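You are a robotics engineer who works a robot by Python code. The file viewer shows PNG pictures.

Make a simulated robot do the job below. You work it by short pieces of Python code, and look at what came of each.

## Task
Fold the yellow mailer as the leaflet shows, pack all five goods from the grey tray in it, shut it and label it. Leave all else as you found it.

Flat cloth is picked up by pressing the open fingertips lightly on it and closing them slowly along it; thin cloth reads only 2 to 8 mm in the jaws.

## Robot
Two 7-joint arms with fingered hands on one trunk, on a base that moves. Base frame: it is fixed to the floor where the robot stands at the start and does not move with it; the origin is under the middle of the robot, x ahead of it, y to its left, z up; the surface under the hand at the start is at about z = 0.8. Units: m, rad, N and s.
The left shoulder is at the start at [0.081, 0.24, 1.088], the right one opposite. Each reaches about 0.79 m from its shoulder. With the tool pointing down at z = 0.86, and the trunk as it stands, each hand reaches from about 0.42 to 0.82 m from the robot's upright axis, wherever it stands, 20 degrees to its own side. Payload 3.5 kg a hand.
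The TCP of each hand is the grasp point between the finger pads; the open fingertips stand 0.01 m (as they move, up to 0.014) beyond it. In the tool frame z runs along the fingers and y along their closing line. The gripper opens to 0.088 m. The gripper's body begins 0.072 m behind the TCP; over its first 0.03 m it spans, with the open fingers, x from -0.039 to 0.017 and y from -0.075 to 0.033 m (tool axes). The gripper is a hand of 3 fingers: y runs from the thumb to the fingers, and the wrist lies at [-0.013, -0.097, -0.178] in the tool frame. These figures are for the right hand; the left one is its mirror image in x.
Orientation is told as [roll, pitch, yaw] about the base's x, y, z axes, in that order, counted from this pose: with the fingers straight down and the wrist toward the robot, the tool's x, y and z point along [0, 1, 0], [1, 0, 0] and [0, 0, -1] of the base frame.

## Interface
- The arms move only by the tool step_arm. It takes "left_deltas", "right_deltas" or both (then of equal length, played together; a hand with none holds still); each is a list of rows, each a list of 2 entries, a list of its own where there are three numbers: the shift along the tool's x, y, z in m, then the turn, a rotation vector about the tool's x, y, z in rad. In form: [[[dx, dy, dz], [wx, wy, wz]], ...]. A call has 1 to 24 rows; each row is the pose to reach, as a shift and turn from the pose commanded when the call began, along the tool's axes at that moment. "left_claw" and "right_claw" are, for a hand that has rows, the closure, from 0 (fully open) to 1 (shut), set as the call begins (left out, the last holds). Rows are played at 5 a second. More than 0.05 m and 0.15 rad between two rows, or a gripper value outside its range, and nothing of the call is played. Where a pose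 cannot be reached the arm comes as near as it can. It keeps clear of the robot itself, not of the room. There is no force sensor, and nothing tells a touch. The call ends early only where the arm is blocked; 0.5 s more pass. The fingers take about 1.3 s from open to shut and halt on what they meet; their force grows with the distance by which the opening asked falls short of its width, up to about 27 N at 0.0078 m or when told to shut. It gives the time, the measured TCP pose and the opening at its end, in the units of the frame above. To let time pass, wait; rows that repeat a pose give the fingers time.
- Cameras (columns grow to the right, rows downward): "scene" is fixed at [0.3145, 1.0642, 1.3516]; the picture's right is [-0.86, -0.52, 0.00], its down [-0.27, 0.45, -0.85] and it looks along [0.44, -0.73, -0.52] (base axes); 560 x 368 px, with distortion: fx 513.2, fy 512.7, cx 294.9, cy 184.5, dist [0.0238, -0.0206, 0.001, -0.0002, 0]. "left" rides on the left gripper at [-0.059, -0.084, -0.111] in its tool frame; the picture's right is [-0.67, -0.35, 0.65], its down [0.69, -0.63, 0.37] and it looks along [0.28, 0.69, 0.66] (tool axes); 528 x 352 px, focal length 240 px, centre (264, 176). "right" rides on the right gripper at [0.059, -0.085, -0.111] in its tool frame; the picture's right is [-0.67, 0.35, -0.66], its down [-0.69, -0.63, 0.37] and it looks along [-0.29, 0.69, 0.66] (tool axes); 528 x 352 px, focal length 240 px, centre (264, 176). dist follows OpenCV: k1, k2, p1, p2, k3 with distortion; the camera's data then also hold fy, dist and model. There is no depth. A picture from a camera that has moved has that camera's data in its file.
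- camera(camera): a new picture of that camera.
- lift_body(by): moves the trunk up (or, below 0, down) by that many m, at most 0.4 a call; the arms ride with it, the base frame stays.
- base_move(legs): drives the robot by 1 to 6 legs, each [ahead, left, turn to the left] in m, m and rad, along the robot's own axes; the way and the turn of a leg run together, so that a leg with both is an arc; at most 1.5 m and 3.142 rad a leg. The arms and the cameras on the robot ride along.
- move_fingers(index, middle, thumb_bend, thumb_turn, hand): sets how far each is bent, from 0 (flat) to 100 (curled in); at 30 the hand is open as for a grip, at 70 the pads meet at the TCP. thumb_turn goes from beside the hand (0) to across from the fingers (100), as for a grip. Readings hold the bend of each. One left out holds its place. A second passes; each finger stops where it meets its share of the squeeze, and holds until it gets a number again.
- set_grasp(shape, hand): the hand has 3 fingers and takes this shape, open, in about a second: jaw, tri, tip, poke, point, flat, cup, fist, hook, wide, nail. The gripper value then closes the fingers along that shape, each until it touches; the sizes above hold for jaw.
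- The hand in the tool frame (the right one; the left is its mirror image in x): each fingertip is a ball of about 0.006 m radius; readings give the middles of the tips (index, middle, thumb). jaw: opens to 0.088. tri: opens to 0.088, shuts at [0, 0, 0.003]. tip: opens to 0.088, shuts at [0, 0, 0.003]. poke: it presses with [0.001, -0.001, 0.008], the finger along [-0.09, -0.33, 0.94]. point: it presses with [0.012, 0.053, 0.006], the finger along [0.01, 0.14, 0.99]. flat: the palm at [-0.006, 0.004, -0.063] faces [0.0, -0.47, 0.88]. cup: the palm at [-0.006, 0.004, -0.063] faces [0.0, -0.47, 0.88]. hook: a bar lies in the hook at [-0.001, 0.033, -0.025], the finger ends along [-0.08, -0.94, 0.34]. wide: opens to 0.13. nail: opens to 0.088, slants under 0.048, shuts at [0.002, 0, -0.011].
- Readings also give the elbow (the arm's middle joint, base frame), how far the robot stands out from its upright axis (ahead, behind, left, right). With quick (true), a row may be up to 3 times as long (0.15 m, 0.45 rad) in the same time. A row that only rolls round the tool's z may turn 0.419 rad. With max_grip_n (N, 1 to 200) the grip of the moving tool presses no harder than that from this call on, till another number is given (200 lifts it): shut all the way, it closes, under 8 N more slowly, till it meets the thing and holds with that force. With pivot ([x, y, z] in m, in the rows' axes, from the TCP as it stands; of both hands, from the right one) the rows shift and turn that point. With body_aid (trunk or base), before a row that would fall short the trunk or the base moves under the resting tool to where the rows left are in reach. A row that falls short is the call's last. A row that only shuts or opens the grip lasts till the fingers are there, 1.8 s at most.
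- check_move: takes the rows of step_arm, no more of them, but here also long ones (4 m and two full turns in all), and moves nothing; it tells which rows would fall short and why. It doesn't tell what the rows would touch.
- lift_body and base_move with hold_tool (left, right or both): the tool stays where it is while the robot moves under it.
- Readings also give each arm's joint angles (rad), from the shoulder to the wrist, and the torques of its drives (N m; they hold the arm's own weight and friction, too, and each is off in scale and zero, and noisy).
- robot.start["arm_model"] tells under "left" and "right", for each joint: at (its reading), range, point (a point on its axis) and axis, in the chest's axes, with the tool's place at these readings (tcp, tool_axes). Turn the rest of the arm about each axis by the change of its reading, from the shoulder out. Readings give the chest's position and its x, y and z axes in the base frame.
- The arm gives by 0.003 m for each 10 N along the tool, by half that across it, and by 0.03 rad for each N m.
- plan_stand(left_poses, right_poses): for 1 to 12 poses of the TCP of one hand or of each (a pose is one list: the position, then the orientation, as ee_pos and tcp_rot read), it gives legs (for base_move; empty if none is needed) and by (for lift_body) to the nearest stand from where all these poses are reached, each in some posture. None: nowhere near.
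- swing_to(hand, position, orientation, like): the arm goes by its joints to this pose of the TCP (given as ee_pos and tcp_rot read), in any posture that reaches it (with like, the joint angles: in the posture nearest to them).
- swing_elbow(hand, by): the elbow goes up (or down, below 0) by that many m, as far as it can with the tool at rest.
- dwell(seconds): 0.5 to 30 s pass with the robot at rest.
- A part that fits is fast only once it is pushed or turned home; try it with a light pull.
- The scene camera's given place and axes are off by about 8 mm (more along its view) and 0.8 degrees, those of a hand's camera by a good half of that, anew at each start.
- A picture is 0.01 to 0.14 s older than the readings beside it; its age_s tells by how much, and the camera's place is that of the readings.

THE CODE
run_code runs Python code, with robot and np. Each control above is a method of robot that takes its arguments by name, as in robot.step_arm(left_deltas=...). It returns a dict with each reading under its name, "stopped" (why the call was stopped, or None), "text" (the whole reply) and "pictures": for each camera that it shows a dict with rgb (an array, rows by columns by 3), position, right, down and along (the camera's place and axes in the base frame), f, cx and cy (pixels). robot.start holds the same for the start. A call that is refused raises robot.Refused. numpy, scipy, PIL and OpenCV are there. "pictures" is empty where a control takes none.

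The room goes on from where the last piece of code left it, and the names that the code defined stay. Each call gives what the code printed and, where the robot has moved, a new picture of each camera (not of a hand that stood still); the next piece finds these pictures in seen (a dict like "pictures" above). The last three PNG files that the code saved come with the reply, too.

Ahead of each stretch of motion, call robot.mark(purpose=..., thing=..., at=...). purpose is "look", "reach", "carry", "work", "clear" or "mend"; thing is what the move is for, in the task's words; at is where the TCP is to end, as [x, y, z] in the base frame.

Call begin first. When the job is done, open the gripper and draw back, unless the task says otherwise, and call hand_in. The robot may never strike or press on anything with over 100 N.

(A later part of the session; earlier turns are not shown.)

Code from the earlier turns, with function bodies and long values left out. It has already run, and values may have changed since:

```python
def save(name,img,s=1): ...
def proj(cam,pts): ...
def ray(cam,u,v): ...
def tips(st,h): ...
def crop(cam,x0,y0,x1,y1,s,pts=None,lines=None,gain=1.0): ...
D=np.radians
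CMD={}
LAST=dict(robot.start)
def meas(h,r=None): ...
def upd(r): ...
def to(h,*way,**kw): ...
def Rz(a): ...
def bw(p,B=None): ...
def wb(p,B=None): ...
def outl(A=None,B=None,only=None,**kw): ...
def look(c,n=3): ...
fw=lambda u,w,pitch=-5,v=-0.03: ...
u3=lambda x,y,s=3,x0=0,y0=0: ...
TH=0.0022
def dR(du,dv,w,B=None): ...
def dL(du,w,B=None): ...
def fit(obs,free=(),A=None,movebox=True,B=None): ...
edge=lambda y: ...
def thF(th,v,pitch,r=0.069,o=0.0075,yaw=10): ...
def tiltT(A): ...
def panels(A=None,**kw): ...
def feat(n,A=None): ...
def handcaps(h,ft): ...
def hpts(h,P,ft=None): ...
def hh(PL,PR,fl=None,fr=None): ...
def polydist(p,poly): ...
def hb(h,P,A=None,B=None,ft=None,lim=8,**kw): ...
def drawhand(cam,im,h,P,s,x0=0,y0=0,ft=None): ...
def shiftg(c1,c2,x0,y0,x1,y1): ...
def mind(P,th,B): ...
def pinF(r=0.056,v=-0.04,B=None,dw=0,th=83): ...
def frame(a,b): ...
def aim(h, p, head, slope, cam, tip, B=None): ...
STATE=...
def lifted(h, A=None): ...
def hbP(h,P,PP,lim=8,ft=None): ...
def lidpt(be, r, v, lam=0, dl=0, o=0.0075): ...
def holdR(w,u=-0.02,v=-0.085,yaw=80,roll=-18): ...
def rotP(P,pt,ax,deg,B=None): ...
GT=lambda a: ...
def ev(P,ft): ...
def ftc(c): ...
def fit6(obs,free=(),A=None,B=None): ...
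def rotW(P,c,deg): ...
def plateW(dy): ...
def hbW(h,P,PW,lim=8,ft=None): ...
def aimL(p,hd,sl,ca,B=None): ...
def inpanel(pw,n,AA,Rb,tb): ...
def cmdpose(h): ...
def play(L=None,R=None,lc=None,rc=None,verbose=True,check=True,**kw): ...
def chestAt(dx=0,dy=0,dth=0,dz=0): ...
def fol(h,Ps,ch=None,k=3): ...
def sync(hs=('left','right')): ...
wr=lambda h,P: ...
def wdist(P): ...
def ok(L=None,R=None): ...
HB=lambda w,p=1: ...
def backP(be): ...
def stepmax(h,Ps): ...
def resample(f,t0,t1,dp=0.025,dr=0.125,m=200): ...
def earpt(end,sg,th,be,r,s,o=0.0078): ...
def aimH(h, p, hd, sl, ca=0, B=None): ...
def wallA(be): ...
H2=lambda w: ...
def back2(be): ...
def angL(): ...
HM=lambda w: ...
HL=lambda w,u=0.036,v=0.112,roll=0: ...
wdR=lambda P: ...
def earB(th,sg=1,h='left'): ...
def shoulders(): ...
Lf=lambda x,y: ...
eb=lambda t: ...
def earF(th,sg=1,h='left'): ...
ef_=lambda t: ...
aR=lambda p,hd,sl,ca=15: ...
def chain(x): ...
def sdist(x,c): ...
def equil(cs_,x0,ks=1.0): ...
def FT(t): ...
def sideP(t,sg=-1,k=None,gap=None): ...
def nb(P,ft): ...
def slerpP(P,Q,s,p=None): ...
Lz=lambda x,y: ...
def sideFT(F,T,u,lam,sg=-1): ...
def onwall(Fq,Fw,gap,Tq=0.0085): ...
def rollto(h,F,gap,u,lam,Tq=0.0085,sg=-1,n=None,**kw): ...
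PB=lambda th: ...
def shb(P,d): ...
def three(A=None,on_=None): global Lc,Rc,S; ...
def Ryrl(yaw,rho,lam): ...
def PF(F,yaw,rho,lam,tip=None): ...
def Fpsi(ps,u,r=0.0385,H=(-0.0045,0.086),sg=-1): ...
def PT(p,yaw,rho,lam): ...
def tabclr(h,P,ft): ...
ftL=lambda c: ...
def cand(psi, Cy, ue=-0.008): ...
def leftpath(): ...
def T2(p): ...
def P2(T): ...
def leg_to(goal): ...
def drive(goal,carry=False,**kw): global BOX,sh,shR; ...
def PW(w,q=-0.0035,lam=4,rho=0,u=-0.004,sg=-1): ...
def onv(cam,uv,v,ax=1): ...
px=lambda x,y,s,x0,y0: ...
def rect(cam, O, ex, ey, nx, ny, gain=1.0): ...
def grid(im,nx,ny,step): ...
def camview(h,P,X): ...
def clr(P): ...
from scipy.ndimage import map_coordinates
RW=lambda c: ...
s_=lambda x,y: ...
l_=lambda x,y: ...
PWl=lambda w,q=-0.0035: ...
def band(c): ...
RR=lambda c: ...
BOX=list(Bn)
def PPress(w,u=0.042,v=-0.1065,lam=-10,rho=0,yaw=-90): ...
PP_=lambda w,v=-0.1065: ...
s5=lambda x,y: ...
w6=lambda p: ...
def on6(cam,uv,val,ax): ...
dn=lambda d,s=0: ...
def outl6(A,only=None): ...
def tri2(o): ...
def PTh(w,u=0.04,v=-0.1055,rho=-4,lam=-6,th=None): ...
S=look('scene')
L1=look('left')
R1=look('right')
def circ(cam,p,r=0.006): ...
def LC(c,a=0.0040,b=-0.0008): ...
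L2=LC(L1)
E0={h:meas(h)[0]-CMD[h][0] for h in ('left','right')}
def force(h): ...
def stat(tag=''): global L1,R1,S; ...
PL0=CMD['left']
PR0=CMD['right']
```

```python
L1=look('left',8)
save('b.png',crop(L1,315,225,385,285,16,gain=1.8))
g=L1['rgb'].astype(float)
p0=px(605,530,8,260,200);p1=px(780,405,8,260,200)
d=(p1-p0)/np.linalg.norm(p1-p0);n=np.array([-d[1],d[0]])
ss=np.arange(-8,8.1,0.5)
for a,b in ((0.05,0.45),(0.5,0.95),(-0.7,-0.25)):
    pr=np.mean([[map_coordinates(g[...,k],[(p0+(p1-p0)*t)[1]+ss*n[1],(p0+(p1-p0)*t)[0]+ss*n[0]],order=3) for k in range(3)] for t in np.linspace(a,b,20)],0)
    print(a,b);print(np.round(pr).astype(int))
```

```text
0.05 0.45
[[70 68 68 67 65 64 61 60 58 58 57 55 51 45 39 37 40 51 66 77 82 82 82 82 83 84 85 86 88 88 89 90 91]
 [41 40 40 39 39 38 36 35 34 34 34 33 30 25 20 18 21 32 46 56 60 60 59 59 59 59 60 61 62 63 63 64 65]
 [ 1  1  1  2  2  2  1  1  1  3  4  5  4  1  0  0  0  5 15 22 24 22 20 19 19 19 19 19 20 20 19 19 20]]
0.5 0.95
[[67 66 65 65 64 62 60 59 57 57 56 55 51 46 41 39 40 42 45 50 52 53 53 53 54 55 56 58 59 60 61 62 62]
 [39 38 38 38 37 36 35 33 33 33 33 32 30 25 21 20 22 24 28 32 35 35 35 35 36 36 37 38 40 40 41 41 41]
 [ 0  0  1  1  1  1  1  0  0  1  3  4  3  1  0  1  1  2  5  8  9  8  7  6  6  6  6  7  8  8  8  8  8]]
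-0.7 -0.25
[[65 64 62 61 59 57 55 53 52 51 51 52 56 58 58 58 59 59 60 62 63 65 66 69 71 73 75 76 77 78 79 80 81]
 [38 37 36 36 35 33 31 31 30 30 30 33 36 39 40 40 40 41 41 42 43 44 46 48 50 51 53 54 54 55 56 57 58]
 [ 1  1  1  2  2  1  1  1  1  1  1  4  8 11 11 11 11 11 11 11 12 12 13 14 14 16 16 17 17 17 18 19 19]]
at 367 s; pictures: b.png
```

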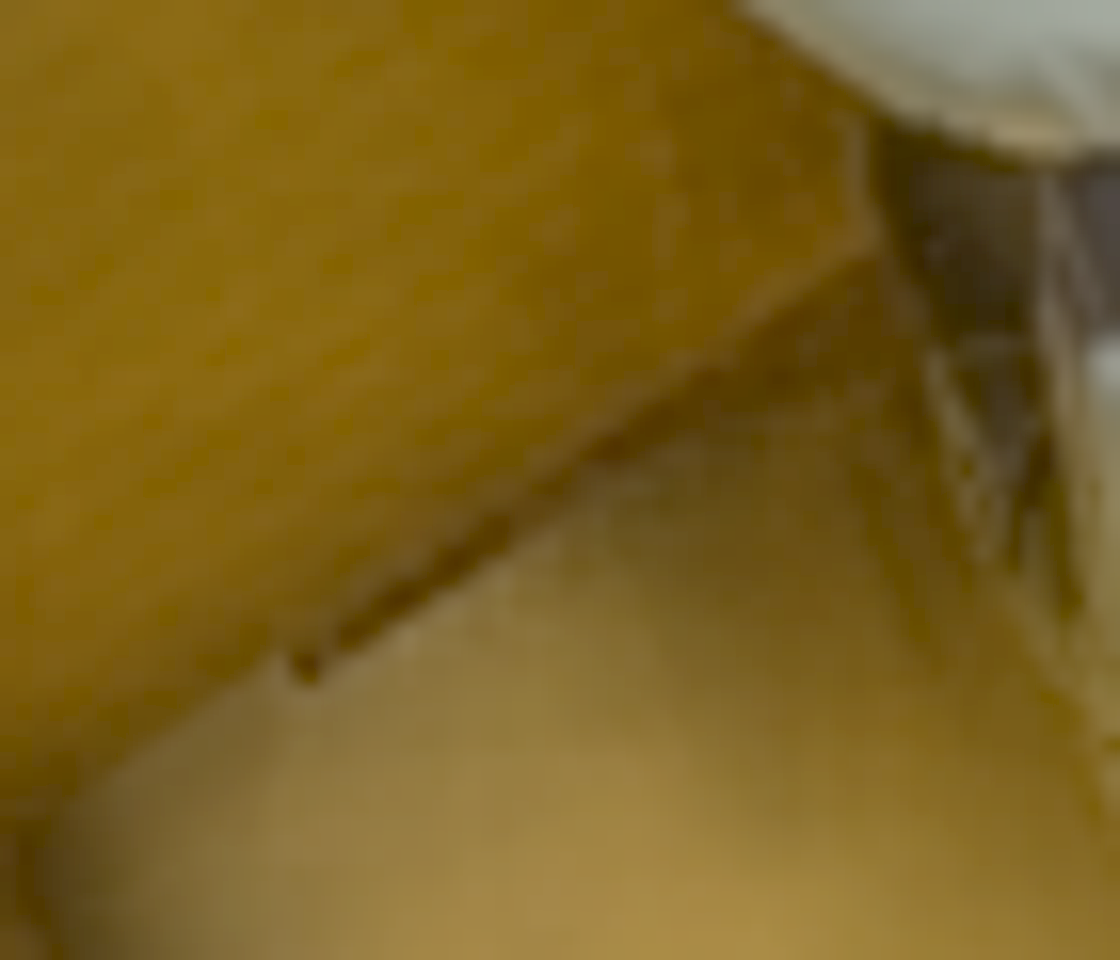

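```python
robot.mark(purpose='mend',thing='lift the slipped thumb back over the right wall of the mailer',at=[float(a) for a in PL0[0]])
play(L=[shb(PL0,d) for d in ((0.001,0.004,-0.022),(0,0.006,-0.012),(0,0.003,-0.004),(0,0.0006,-0.004))],R=[shb(PR0,(0,0,d)) for d in (-0.001,0.0005,0.0015,0.0015)])
stat('up')
L2=LC(L1)
save('b.png',crop(L1,260,200,400,310,8,gain=1.3));save('c.png',crop(R1,130,80,400,290,4.5,gain=1.2));save('a.png',crop(S,360,60,560,280,5,gain=1.2,lines=outl(STATE,only=['base','front','back','sL'])))
```

```text
left p [0.5774 0.1096 0.9031] err mm [ 2.7 -0.8  1.7] rot [ 0.003  0.    -0.002] gap 0.0589 bend [18.0, 18.0, 61.0, 95.0] tq [14.87, 2.74, 5.2, 2.58, 0.18, 0.26, 0.13]
  right p [0.5283 0.102  0.8174] err mm [ 2.9 -1.2 -1. ] rot [-0.002  0.001 -0.001] gap 0.0136 bend [67.0, 66.0, 67.0, 100.0] tq [7.16, 1.76, 3.84, 5.03, 0.04, 0.38, -0.08]
up F on L (box) [4.3 1.7 4.3] F on R [ 0.7  6.8 -6.8] band [328.75 348.5   19.75] thumbL [ 0.0338 -0.1191  0.1033] [18.0, 18.0, 61.0, 95.0] tipsR [[-0.0059, -0.0998, 0.0135], [0.0069, -0.1016, 0.02], [-0.006, -0.1173, 0.0166]]
at 368 s; pictures: scene, left, b.png, c.png, a.png
```

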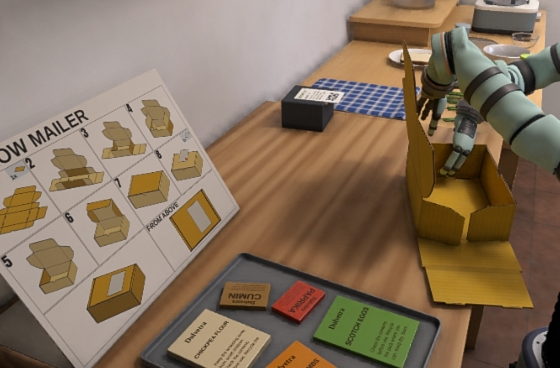

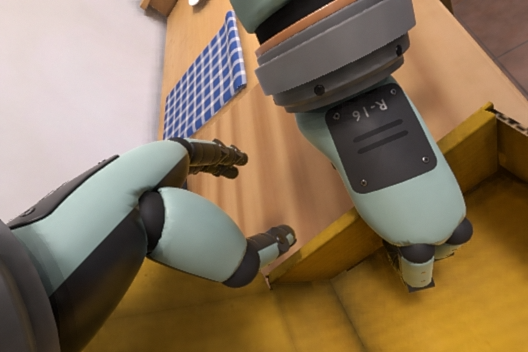

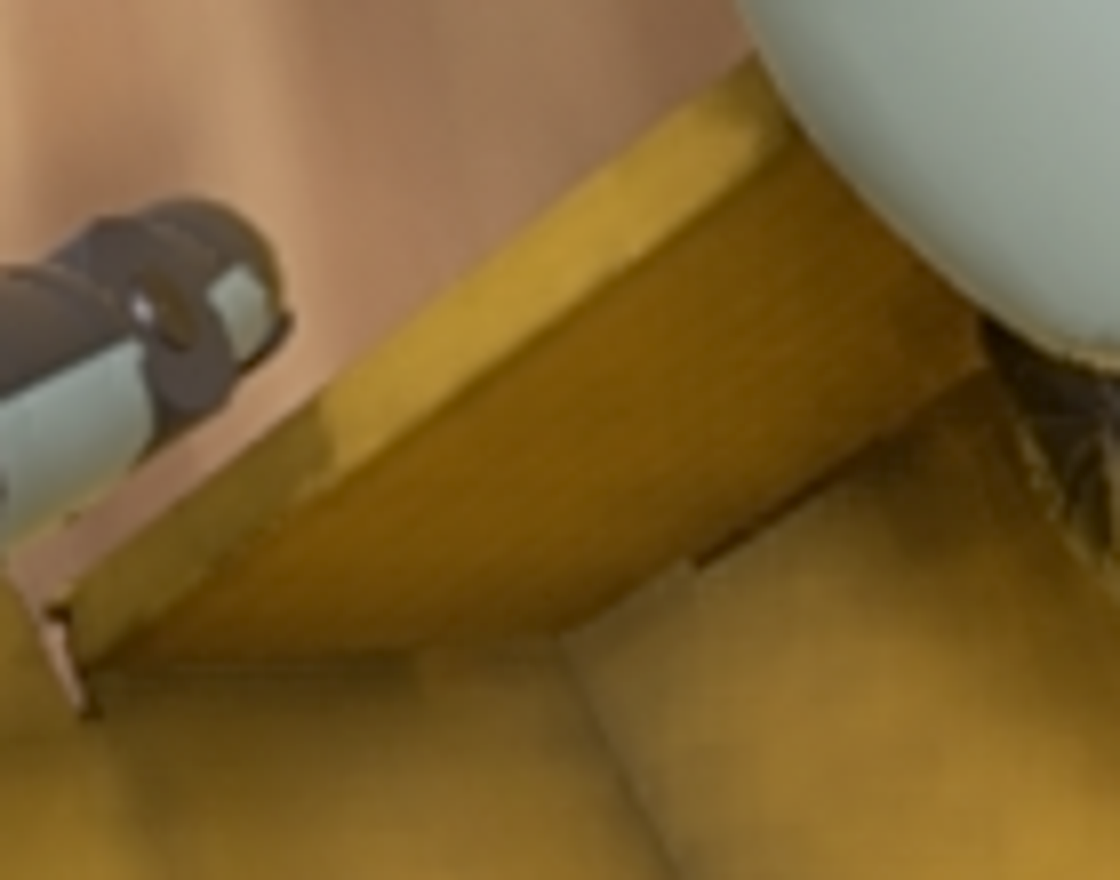

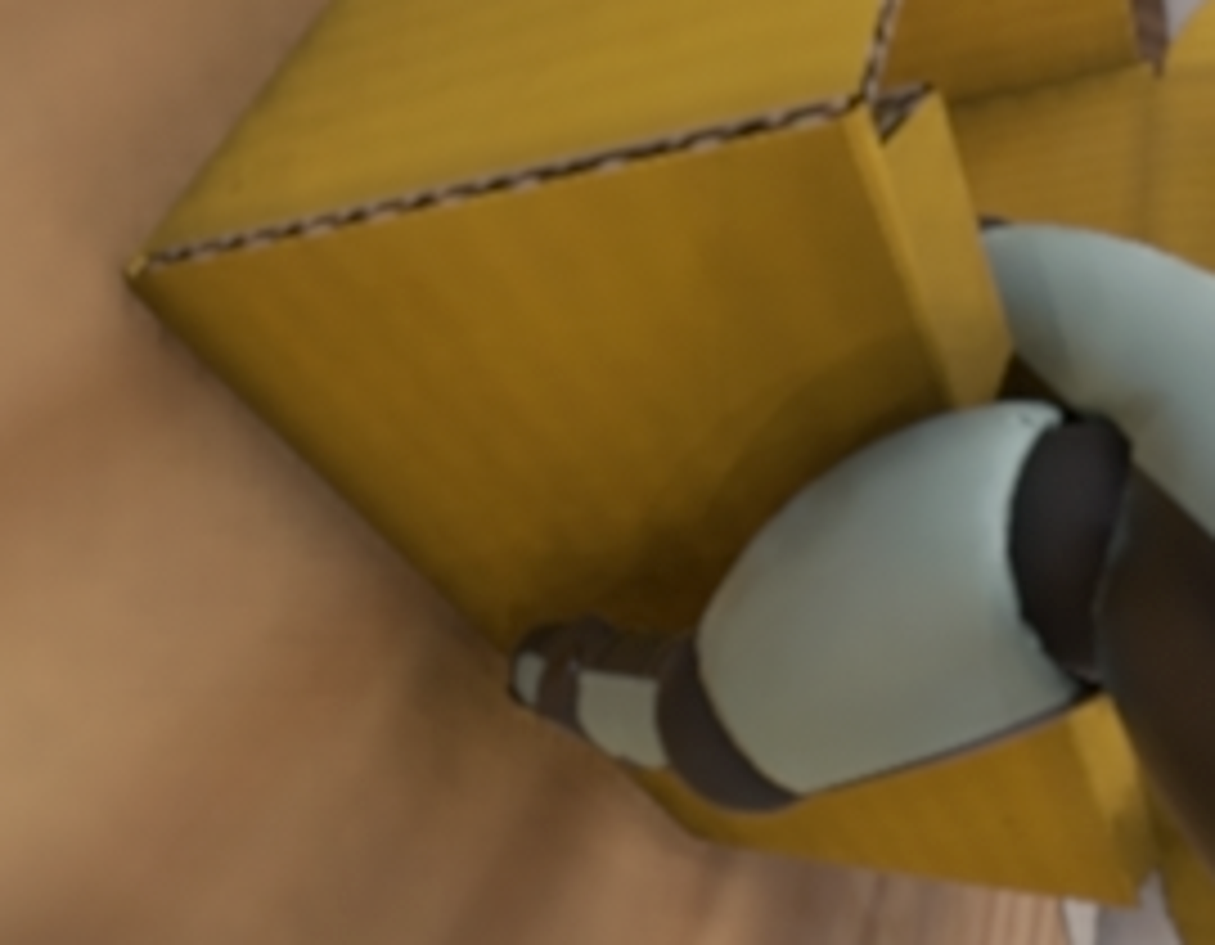

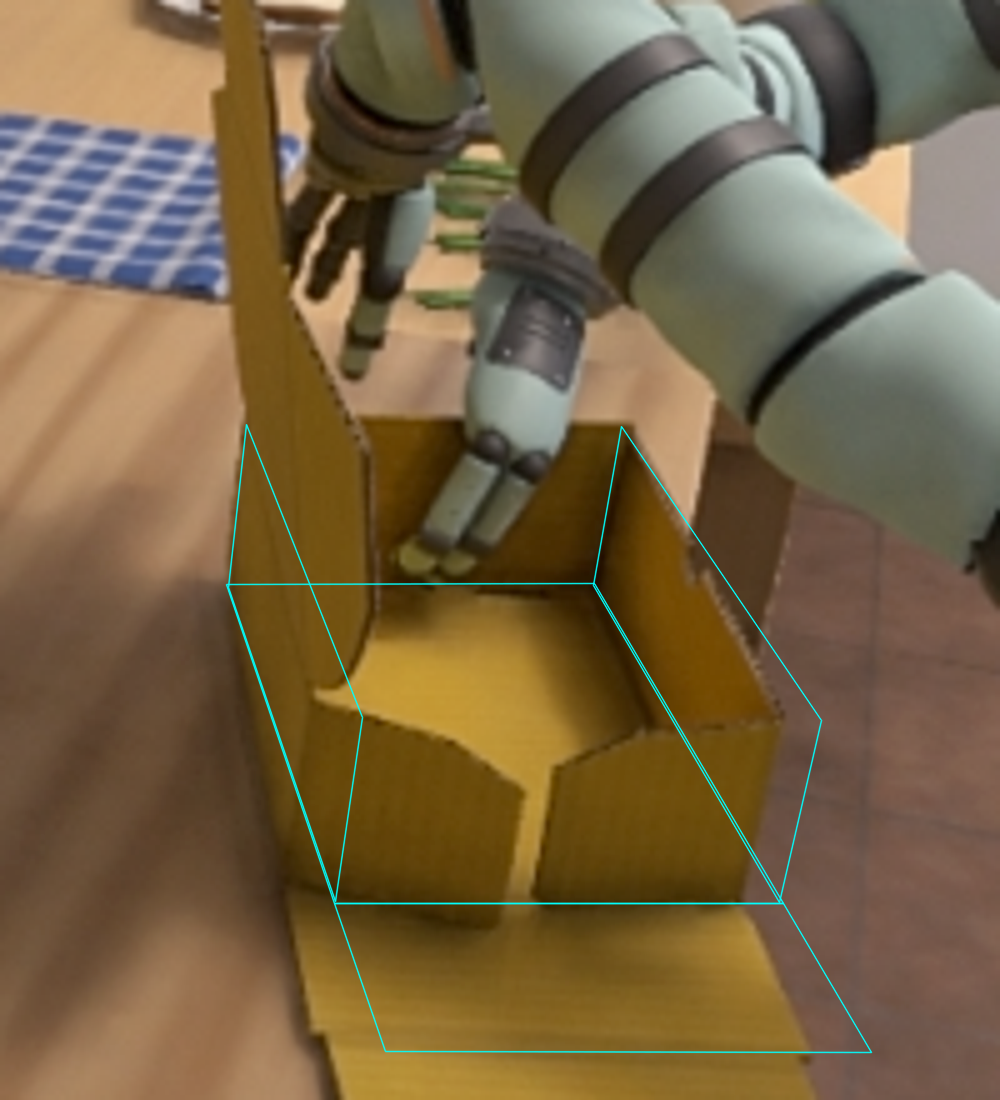

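```python
r=upd(robot.move_fingers(thumb_bend=55,thumb_turn=100,hand='left'))
print(LAST['left_fingertips'],LAST['left_bend'])
L1=look('left',5);L2=LC(L1)
def edges(cam,B=None,us=np.linspace(0.012,0.04,8),w=0.0845):
    # profile across the band along box v, at height w
    vs=np.arange(-0.125,-0.09,0.0002);g=cam['rgb'].astype(float);out=[]
    for u in us:
        q=proj(cam,bw(np.array([(uu,v,w) for uu in u+np.linspace(-.002,.002,5) for v in vs]),B))
        c=np.stack([map_coordinates(g[...,k],[q[:,1],q[:,0]],order=3) for k in range(3)],1).reshape(5,-1,3).mean(0)
        gi=gaussian_filter1d(c[:,1],2,order=1);gb=gaussian_filter1d(c[:,2],2,order=1)
        io=np.argmin(gb);ii=io+15+np.argmin(gi[io+15:]);out.append((u,vs[io],vs[ii]))
    return np.array(out)
from scipy.ndimage import gaussian_filter1d
print(np.round(edges(L2,us=np.r_[np.linspace(-0.068,-0.055,3),np.linspace(0.008,0.065,8)]),4))
print(np.round(wb(tips(LAST,'left')),4))
save('b.png',crop(L1,260,200,400,310,8,gain=1.3))
```

```text
[[-0.0057, 0.064, -0.0045], [0.009, 0.0669, -0.0002], [0.0002, -0.0229, 0.0023]] [18.0, 18.0, 60.0, 99.0]
[[-0.068  -0.1058 -0.0994]
 [-0.0615 -0.1062 -0.0998]
 [-0.055  -0.1064 -0.1002]
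 [ 0.008  -0.1038 -0.0908]
 [ 0.0161 -0.1044 -0.0912]
 [ 0.0243 -0.105  -0.0908]
 [ 0.0324 -0.1054 -0.0934]
 [ 0.0406 -0.1122 -0.106 ]
 [ 0.0487 -0.1052 -0.0994]
 [ 0.0569 -0.114  -0.111 ]
 [ 0.065  -0.1084 -0.1054]]
[[ 0.0356 -0.1939  0.1015]
 [ 0.0507 -0.1966  0.0986]
 [ 0.0423 -0.1068  0.1017]]
at 369 s; pictures: scene, left, b.png
```

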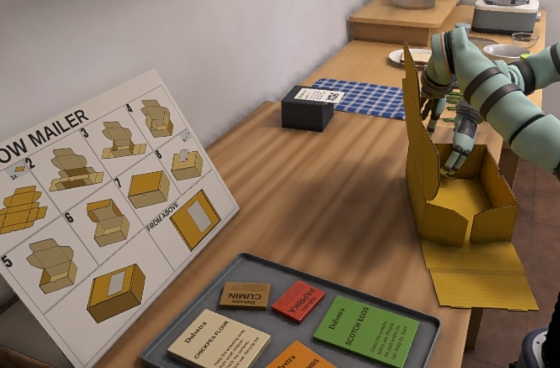

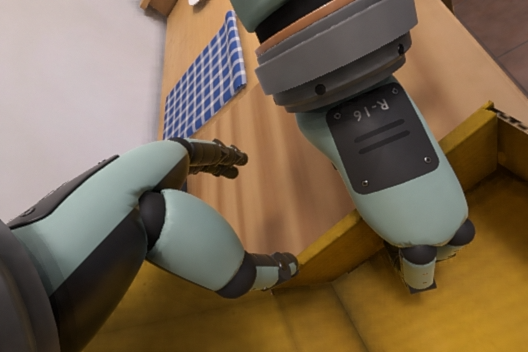

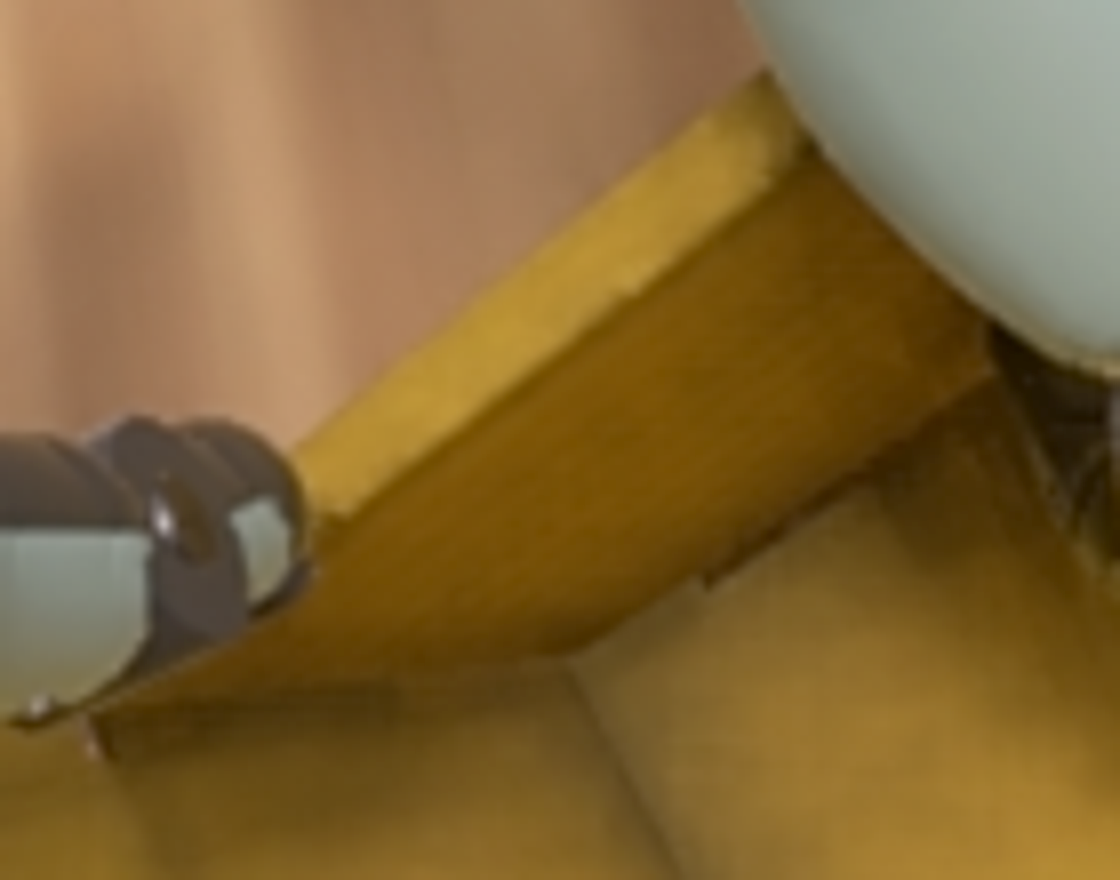

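```python
pw=bw((0.007,-0.1038,0));yw=BOX[2]-D(3.4);c=pw-Rz(yw)@np.array([0.007,-0.1037,0]);BOX[:]=[c[0],c[1],yw]
t=wb(tips(LAST,'left')[2]);print(np.round(BOX,4),np.round(t,4))
E0={h:meas(h)[0]-CMD[h][0] for h in ('left','right')};E0['left']=np.array([0.0027,-0.0008,0.0004]);E0['right']=np.array([0.003,-0.002,0.0005])
PL0=shb(CMD['left'],(0,-0.1056-t[1],0.0895-t[2]+0.0012))
robot.mark(purpose='work',thing='press the top of the right inner wall down',at=[float(a) for a in PL0[0]])
play(L=[shb(PL0,(0,0,d)) for d in (0.005,0.001,-0.003,-0.0075,-0.0075)])
stat('25N')
save('b.png',crop(L1,260,200,400,310,8,gain=1.3));save('c.png',crop(R1,280,80,400,190,8,gain=1.2))
```

```text
[0.4824 0.2041 0.4623] [ 0.0425 -0.1046  0.1017]
  left p [0.5776 0.1082 0.8843] err mm [ 2.4 -1.2  1.4] rot [ 0.004  0.003 -0.002] gap 0.0744 bend [18.0, 18.0, 56.0, 99.0] tq [13.65, 1.45, 4.83, 2.86, 0.35, 0.52, 0.14]
25N F on L (box) [-2.8 -1.5  3.1] F on R [-0.3  5.  -6.1] band [329.25 349.    19.75] thumbL [ 0.0404 -0.1033  0.0829] [18.0, 18.0, 56.0, 99.0] tipsR [[-0.0061, -0.1006, 0.0134], [0.0064, -0.1009, 0.0205], [-0.0053, -0.118, 0.0165]]
at 371 s; pictures: scene, left, b.png, c.png
```

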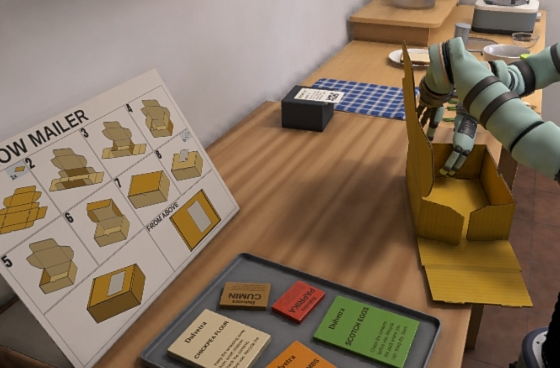

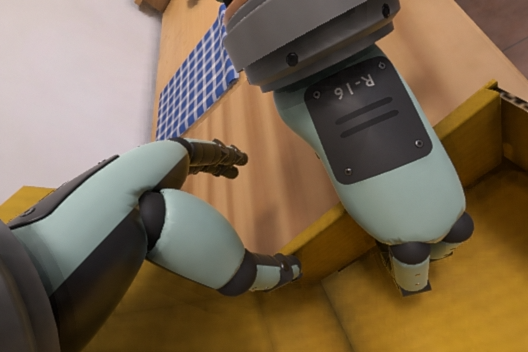

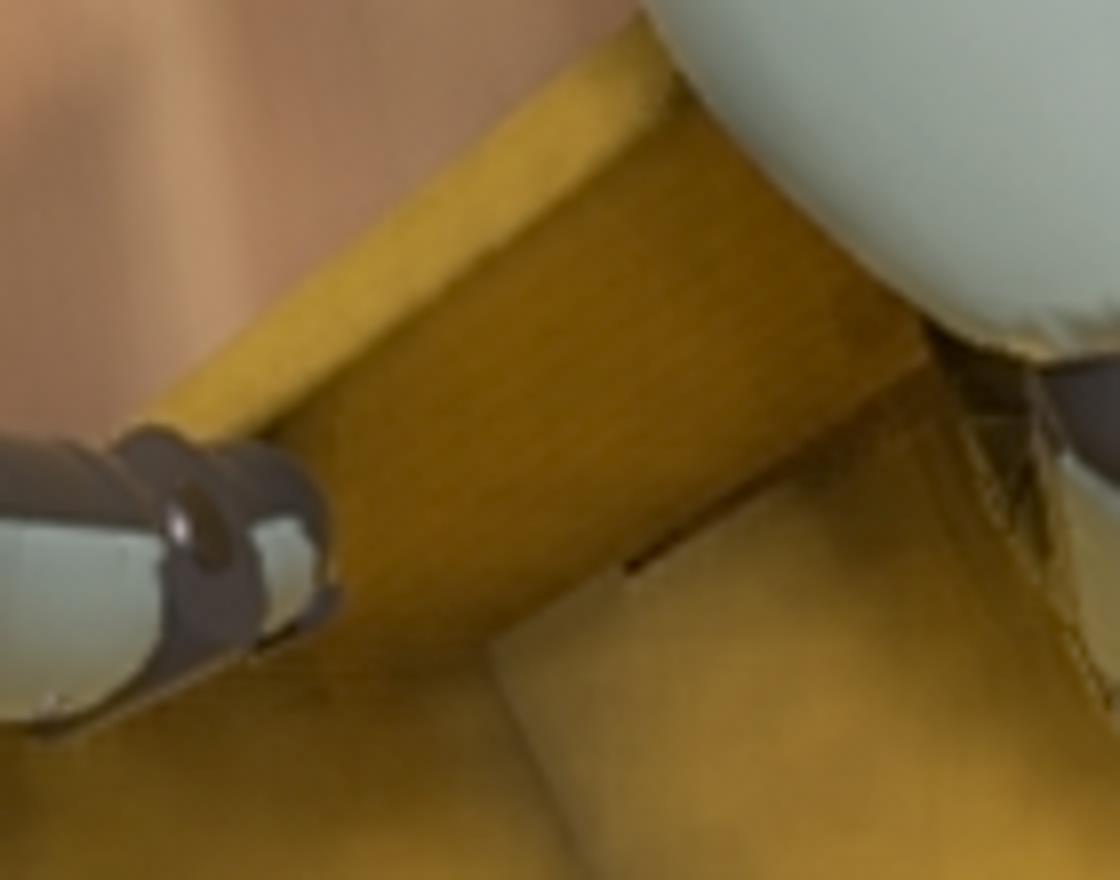

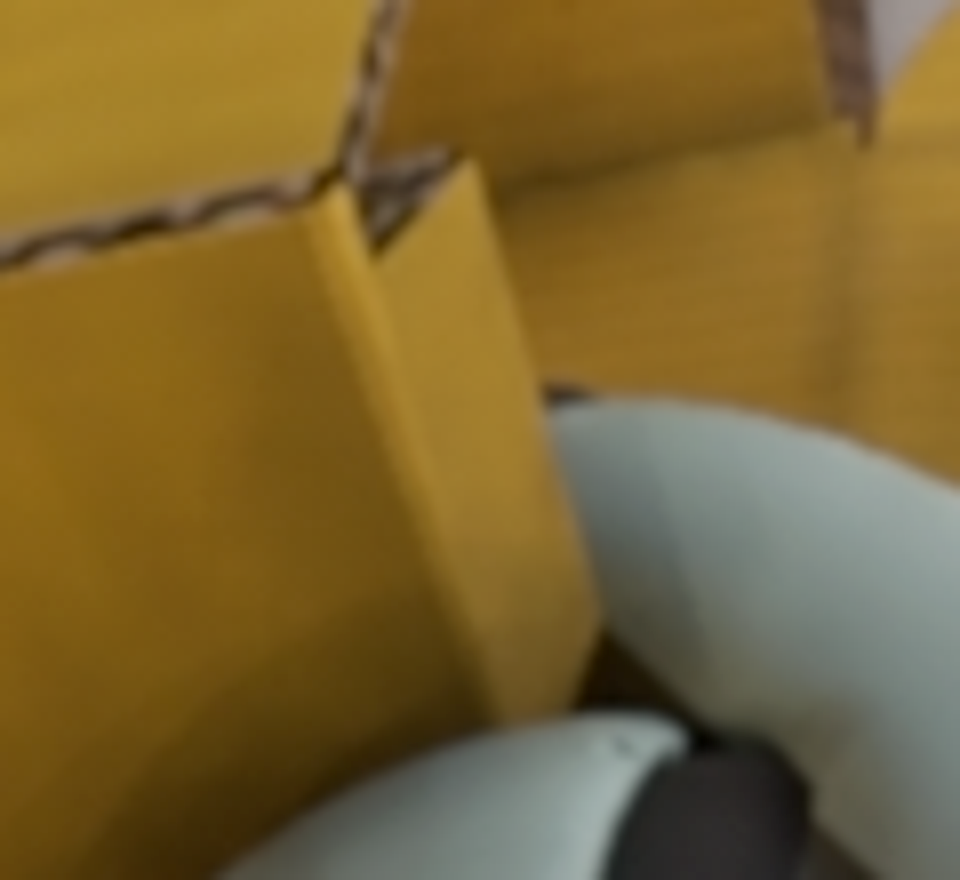

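```python
L2=LC(L1)
for w in (0.083,0.0855): print('inner',w,[np.round(onv(L2,px(*q,8,260,200),w,2)[:2],4).tolist() for q in [(660,115),(460,275),(275,425)]])
print('outer',[np.round(onv(L2,px(*q,8,260,200),0.082,2)[:2],4).tolist() for q in [(630,22),(400,208),(150,402)]])
print('slot',[np.round(onv(L2,px(*q,8,260,200),TH,2)[:2],4).tolist() for q in [(630,578),(790,475)]])
tp=tips(LAST,'left')
save('b.png',crop(L2,255,230,325,300,14,gain=1.8,lines=[circ(L2,tp[2])]))
save('a.png',crop(S,410,100,480,170,14,gain=1.5,lines=[circ(S,tp[2])]))
print(LAST['left_fingertips'])
```

```text
inner 0.083 [[-0.0014, -0.1059], [0.0153, -0.106], [0.0326, -0.1061]]
inner 0.0855 [[-0.0021, -0.1049], [0.0141, -0.105], [0.031, -0.1051]]
outer [[-0.0029, -0.1121], [0.017, -0.1126], [0.0418, -0.1136]]
slot [[0.054, -0.1046], [0.0341, -0.1041]]
[[-0.0057, 0.064, -0.0045], [0.009, 0.0669, -0.0002], [-0.0009, -0.0249, 0.0032]]
at 371 s; pictures: b.png, a.png
```

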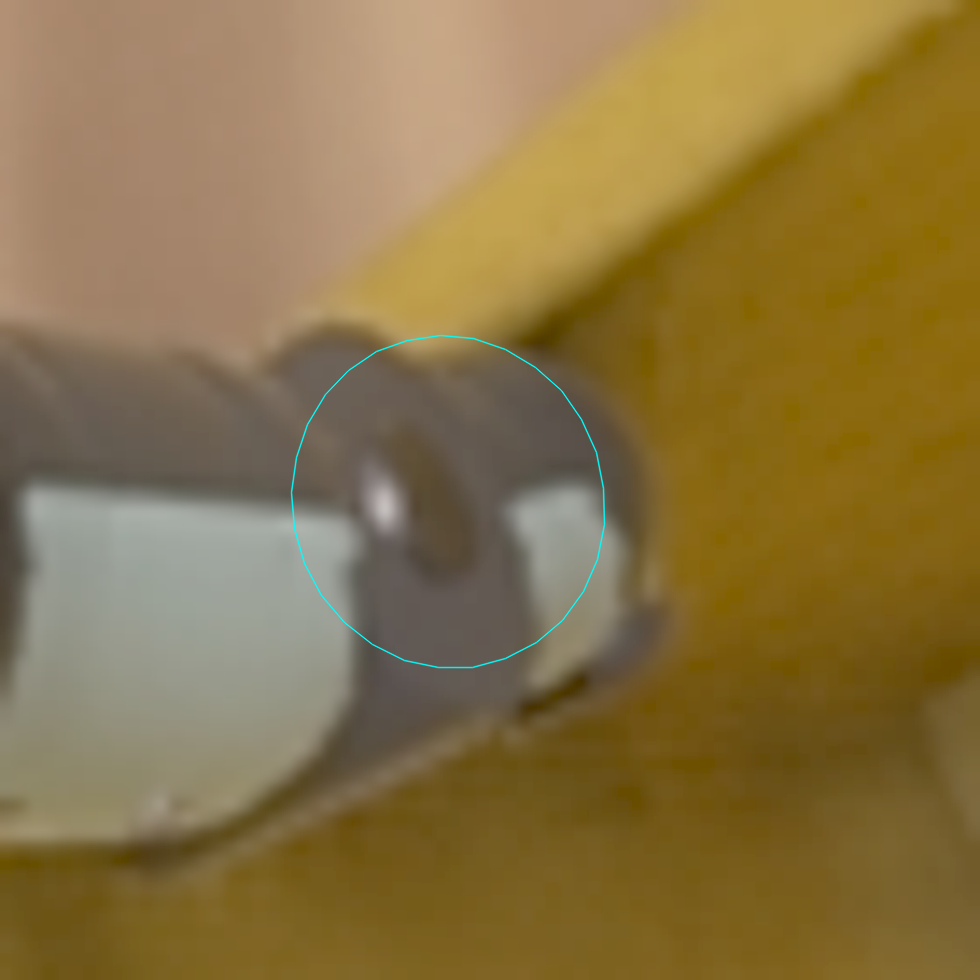

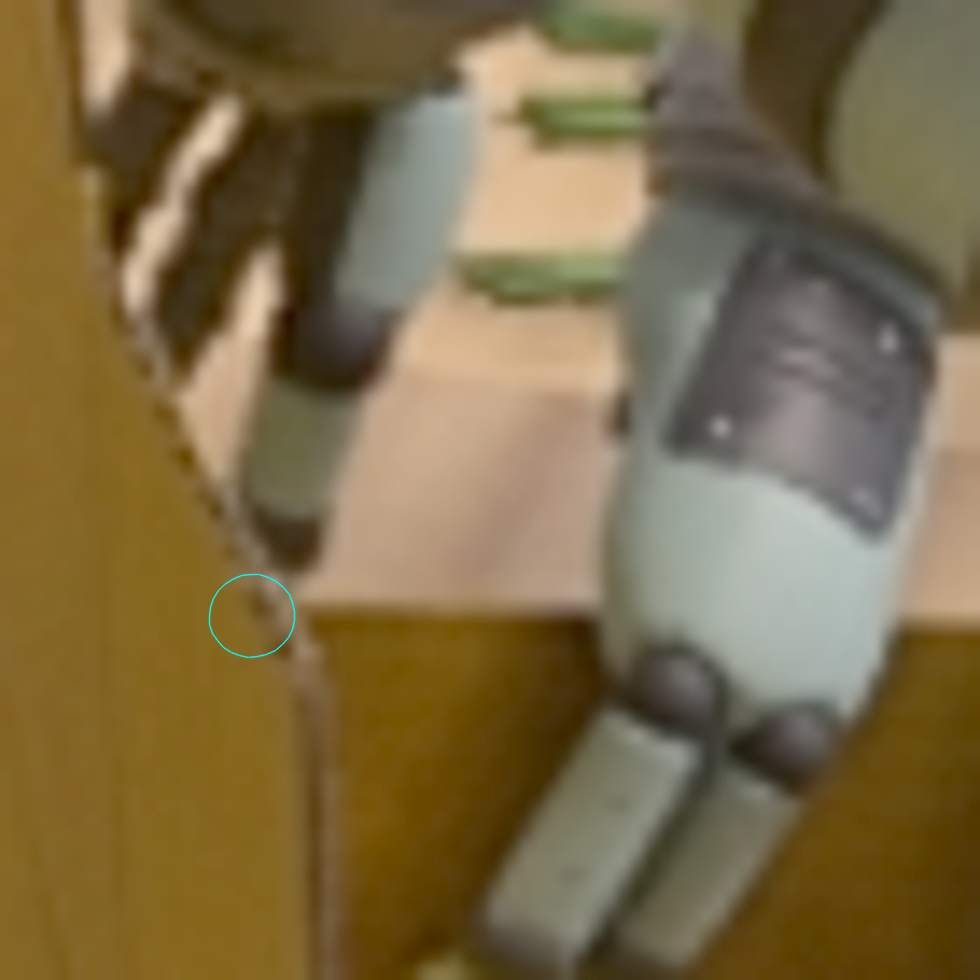

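```python
def ontool(cam,uv,P,x):
    o=P[1].T@(cam['position']-P[0]);d=P[1].T@np.array(ray(cam,*uv)).ravel();return o+d*(x-o[0])/d[0]
Pm=meas('left')
for q in [(465,375),(608,468),(672,528),(697,573)]: print(np.round(ontool(L2,px(*q,2.5,0,0),Pm,-0.007),4))
Pup=PT((0.041,-0.100,0.104),-90,0,-4)
print(hh(Pup,meas('right')),hb('left',Pup,STATE,lim=12))
robot.mark(purpose='mend',thing='lift the slipped thumb and curl the fingers to press the right wall of the mailer',at=[float(a) for a in Pup[0]])
play(L=to('left',shb(CMD['left'],(0,0.002,0.016)),Pup,dp=0.012))
r=upd(robot.move_fingers(index=88,middle=88,thumb_bend=22,hand='left'))
print(LAST['left_fingertips'],LAST['left_bend'])
L1=look('left',5);L2=LC(L1);S=look('scene')
save('b.png',crop(L2,150,110,400,310,5,gain=1.8,lines=[circ(L2,p) for p in tips(LAST,'left')]))
save('a.png',crop(S,400,80,500,180,9,gain=1.5))
```

```text
[-0.007   0.0327 -0.0553]
[-0.007   0.0224 -0.0164]
[-0.007   0.0085  0.0003]
[-0.007  -0.0052  0.0017]
(34, 'th3', 'palm') {}
  left p [0.5661 0.1333 0.9057] err mm [2.4 0.4 1.7] rot [ 0.004  0.006 -0.003] gap 0.0728 bend [18.0, 18.0, 60.0, 99.0] tq [15.12, 2.83, 4.97, 2.35, 0.25, 0.28, 0.17]
[[-0.0058, 0.0062, 0.0009], [0.0093, 0.0066, -0.002], [0.0, -0.0568, -0.0006]] [71.0, 72.0, 20.0, 98.0]
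at 373 s; pictures: scene, left, b.png, a.png
```

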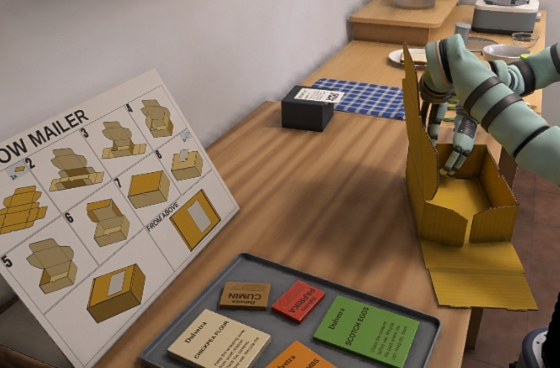

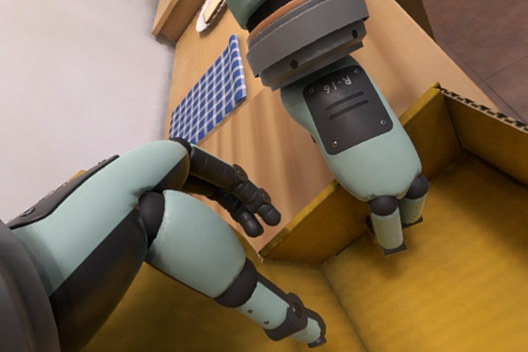

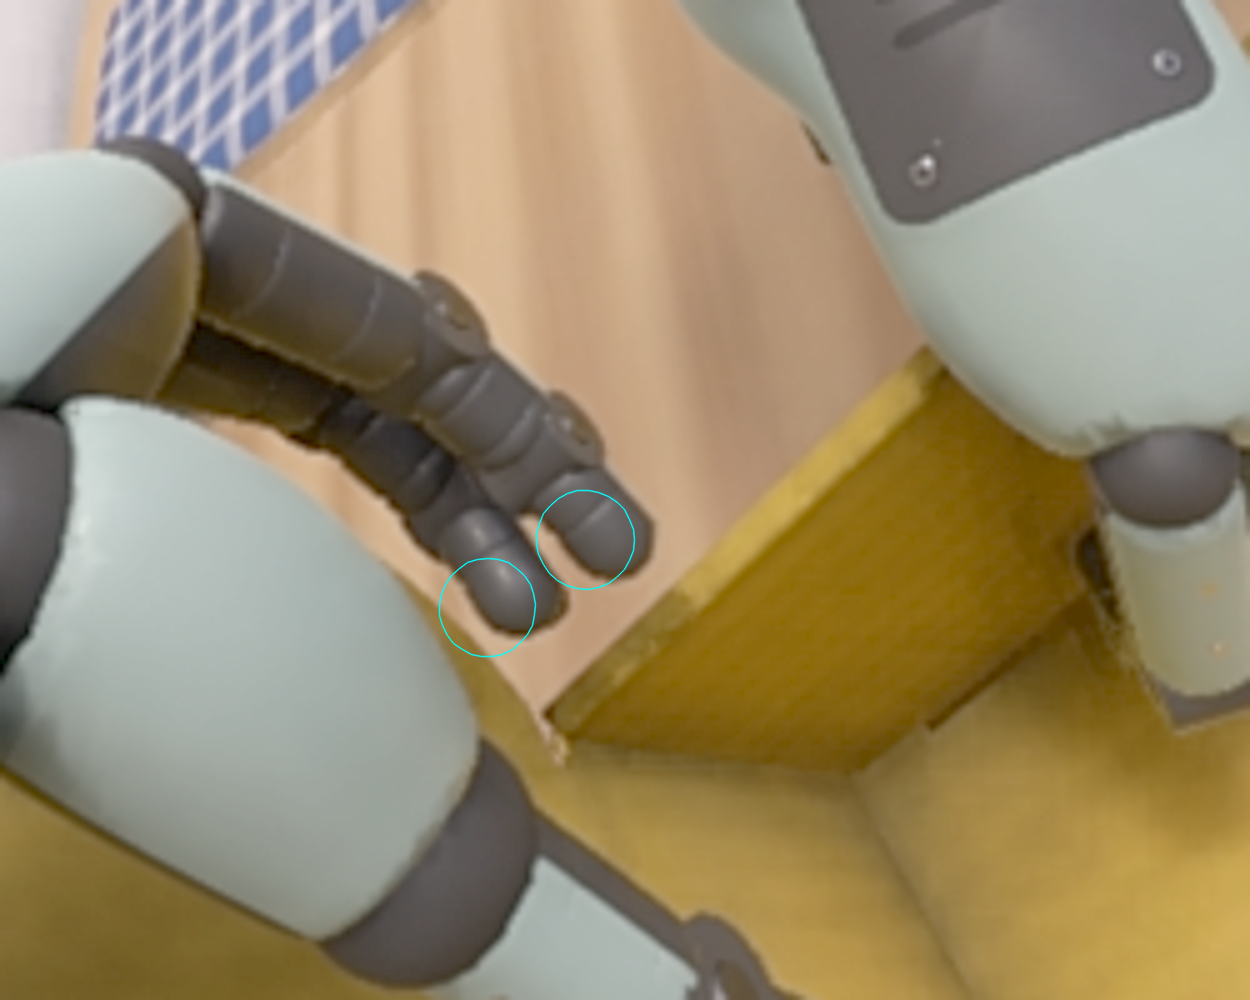

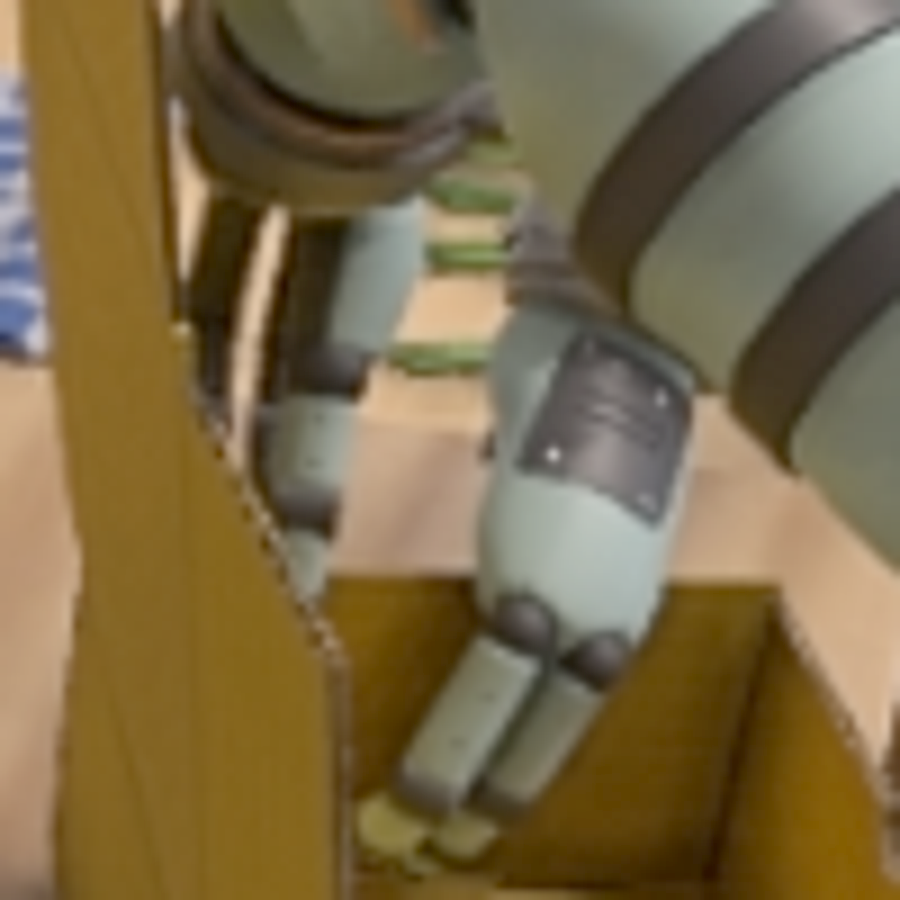

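```python
r=robot.camera(camera='left');print(r['text'][:1500])
```

```text
taken
at 373 s; pictures: none, as the robot has not moved
```

```python
r=upd(robot.move_fingers(index=88,middle=88,hand='left'))
print(LAST['left_fingertips'],LAST['left_bend']);print(r['text'][:900])
L1=look('left',5);L2=LC(L1,0.002);S=look('scene')
save('b.png',crop(L2,150,110,350,290,6,gain=1.8,lines=[circ(L2,p) for p in tips(LAST,'left')]))
save('a.png',crop(S,400,80,500,180,9,gain=1.5))
```

```text
[[-0.0023, -0.014, -0.0217], [0.0079, -0.0121, -0.0298], [0.0, -0.0568, -0.0006]] [85.0, 88.0, 36.0, 100.0]
time_s: 374.7
left_ee_pos: [0.5663, 0.133, 0.9056]
left_tcp_rot: [0.069, 0.007, -1.11]
left_finger_gap: 0.0319
left_shape: fingers
left_bend: [85.0, 88.0, 36.0, 100.0]
left_fingertips: [[-0.0023, -0.014, -0.0217], [0.0079, -0.0121, -0.0298], [0.0, -0.0568, -0.0006]]
left_joint angles: [1.297, 0.337, -0.557, 1.314, 1.78, -1.759, -0.105]
left_joint torques: [14.89, 3.06, 5.13, 2.74, 0.21, 0.28, 0.14]
left_elbow: [0.2668, 0.3032, 0.9817]
right_ee_pos: [0.5282, 0.1021, 0.8175]
right_tcp_rot: [-0.392, 0.024, 1.799]
right_finger_gap: 0.0138
right_shape: jaw
right_bend: [67.0, 65.0, 67.0, 100.0]
right_fingertips: [[0.0053, 0.0108, 0.0018], [-0.0091, 0.0147, -0.0004], [-0.0003, -0.006, 0.0011]]
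right_joint angles: [0.908, 0.628, -0.712, 1.923, 1.218, -1.426, 0.037]
right_joint torques: [7.04, 2.13, 3.79, 4.7, 0.1, 0.33, -0.09]
right_elbow: [0.4648, -0.2799, 0.9151]
trunk travel left (down, up):
at 375 s; pictures: scene, left, b.png, a.png
```

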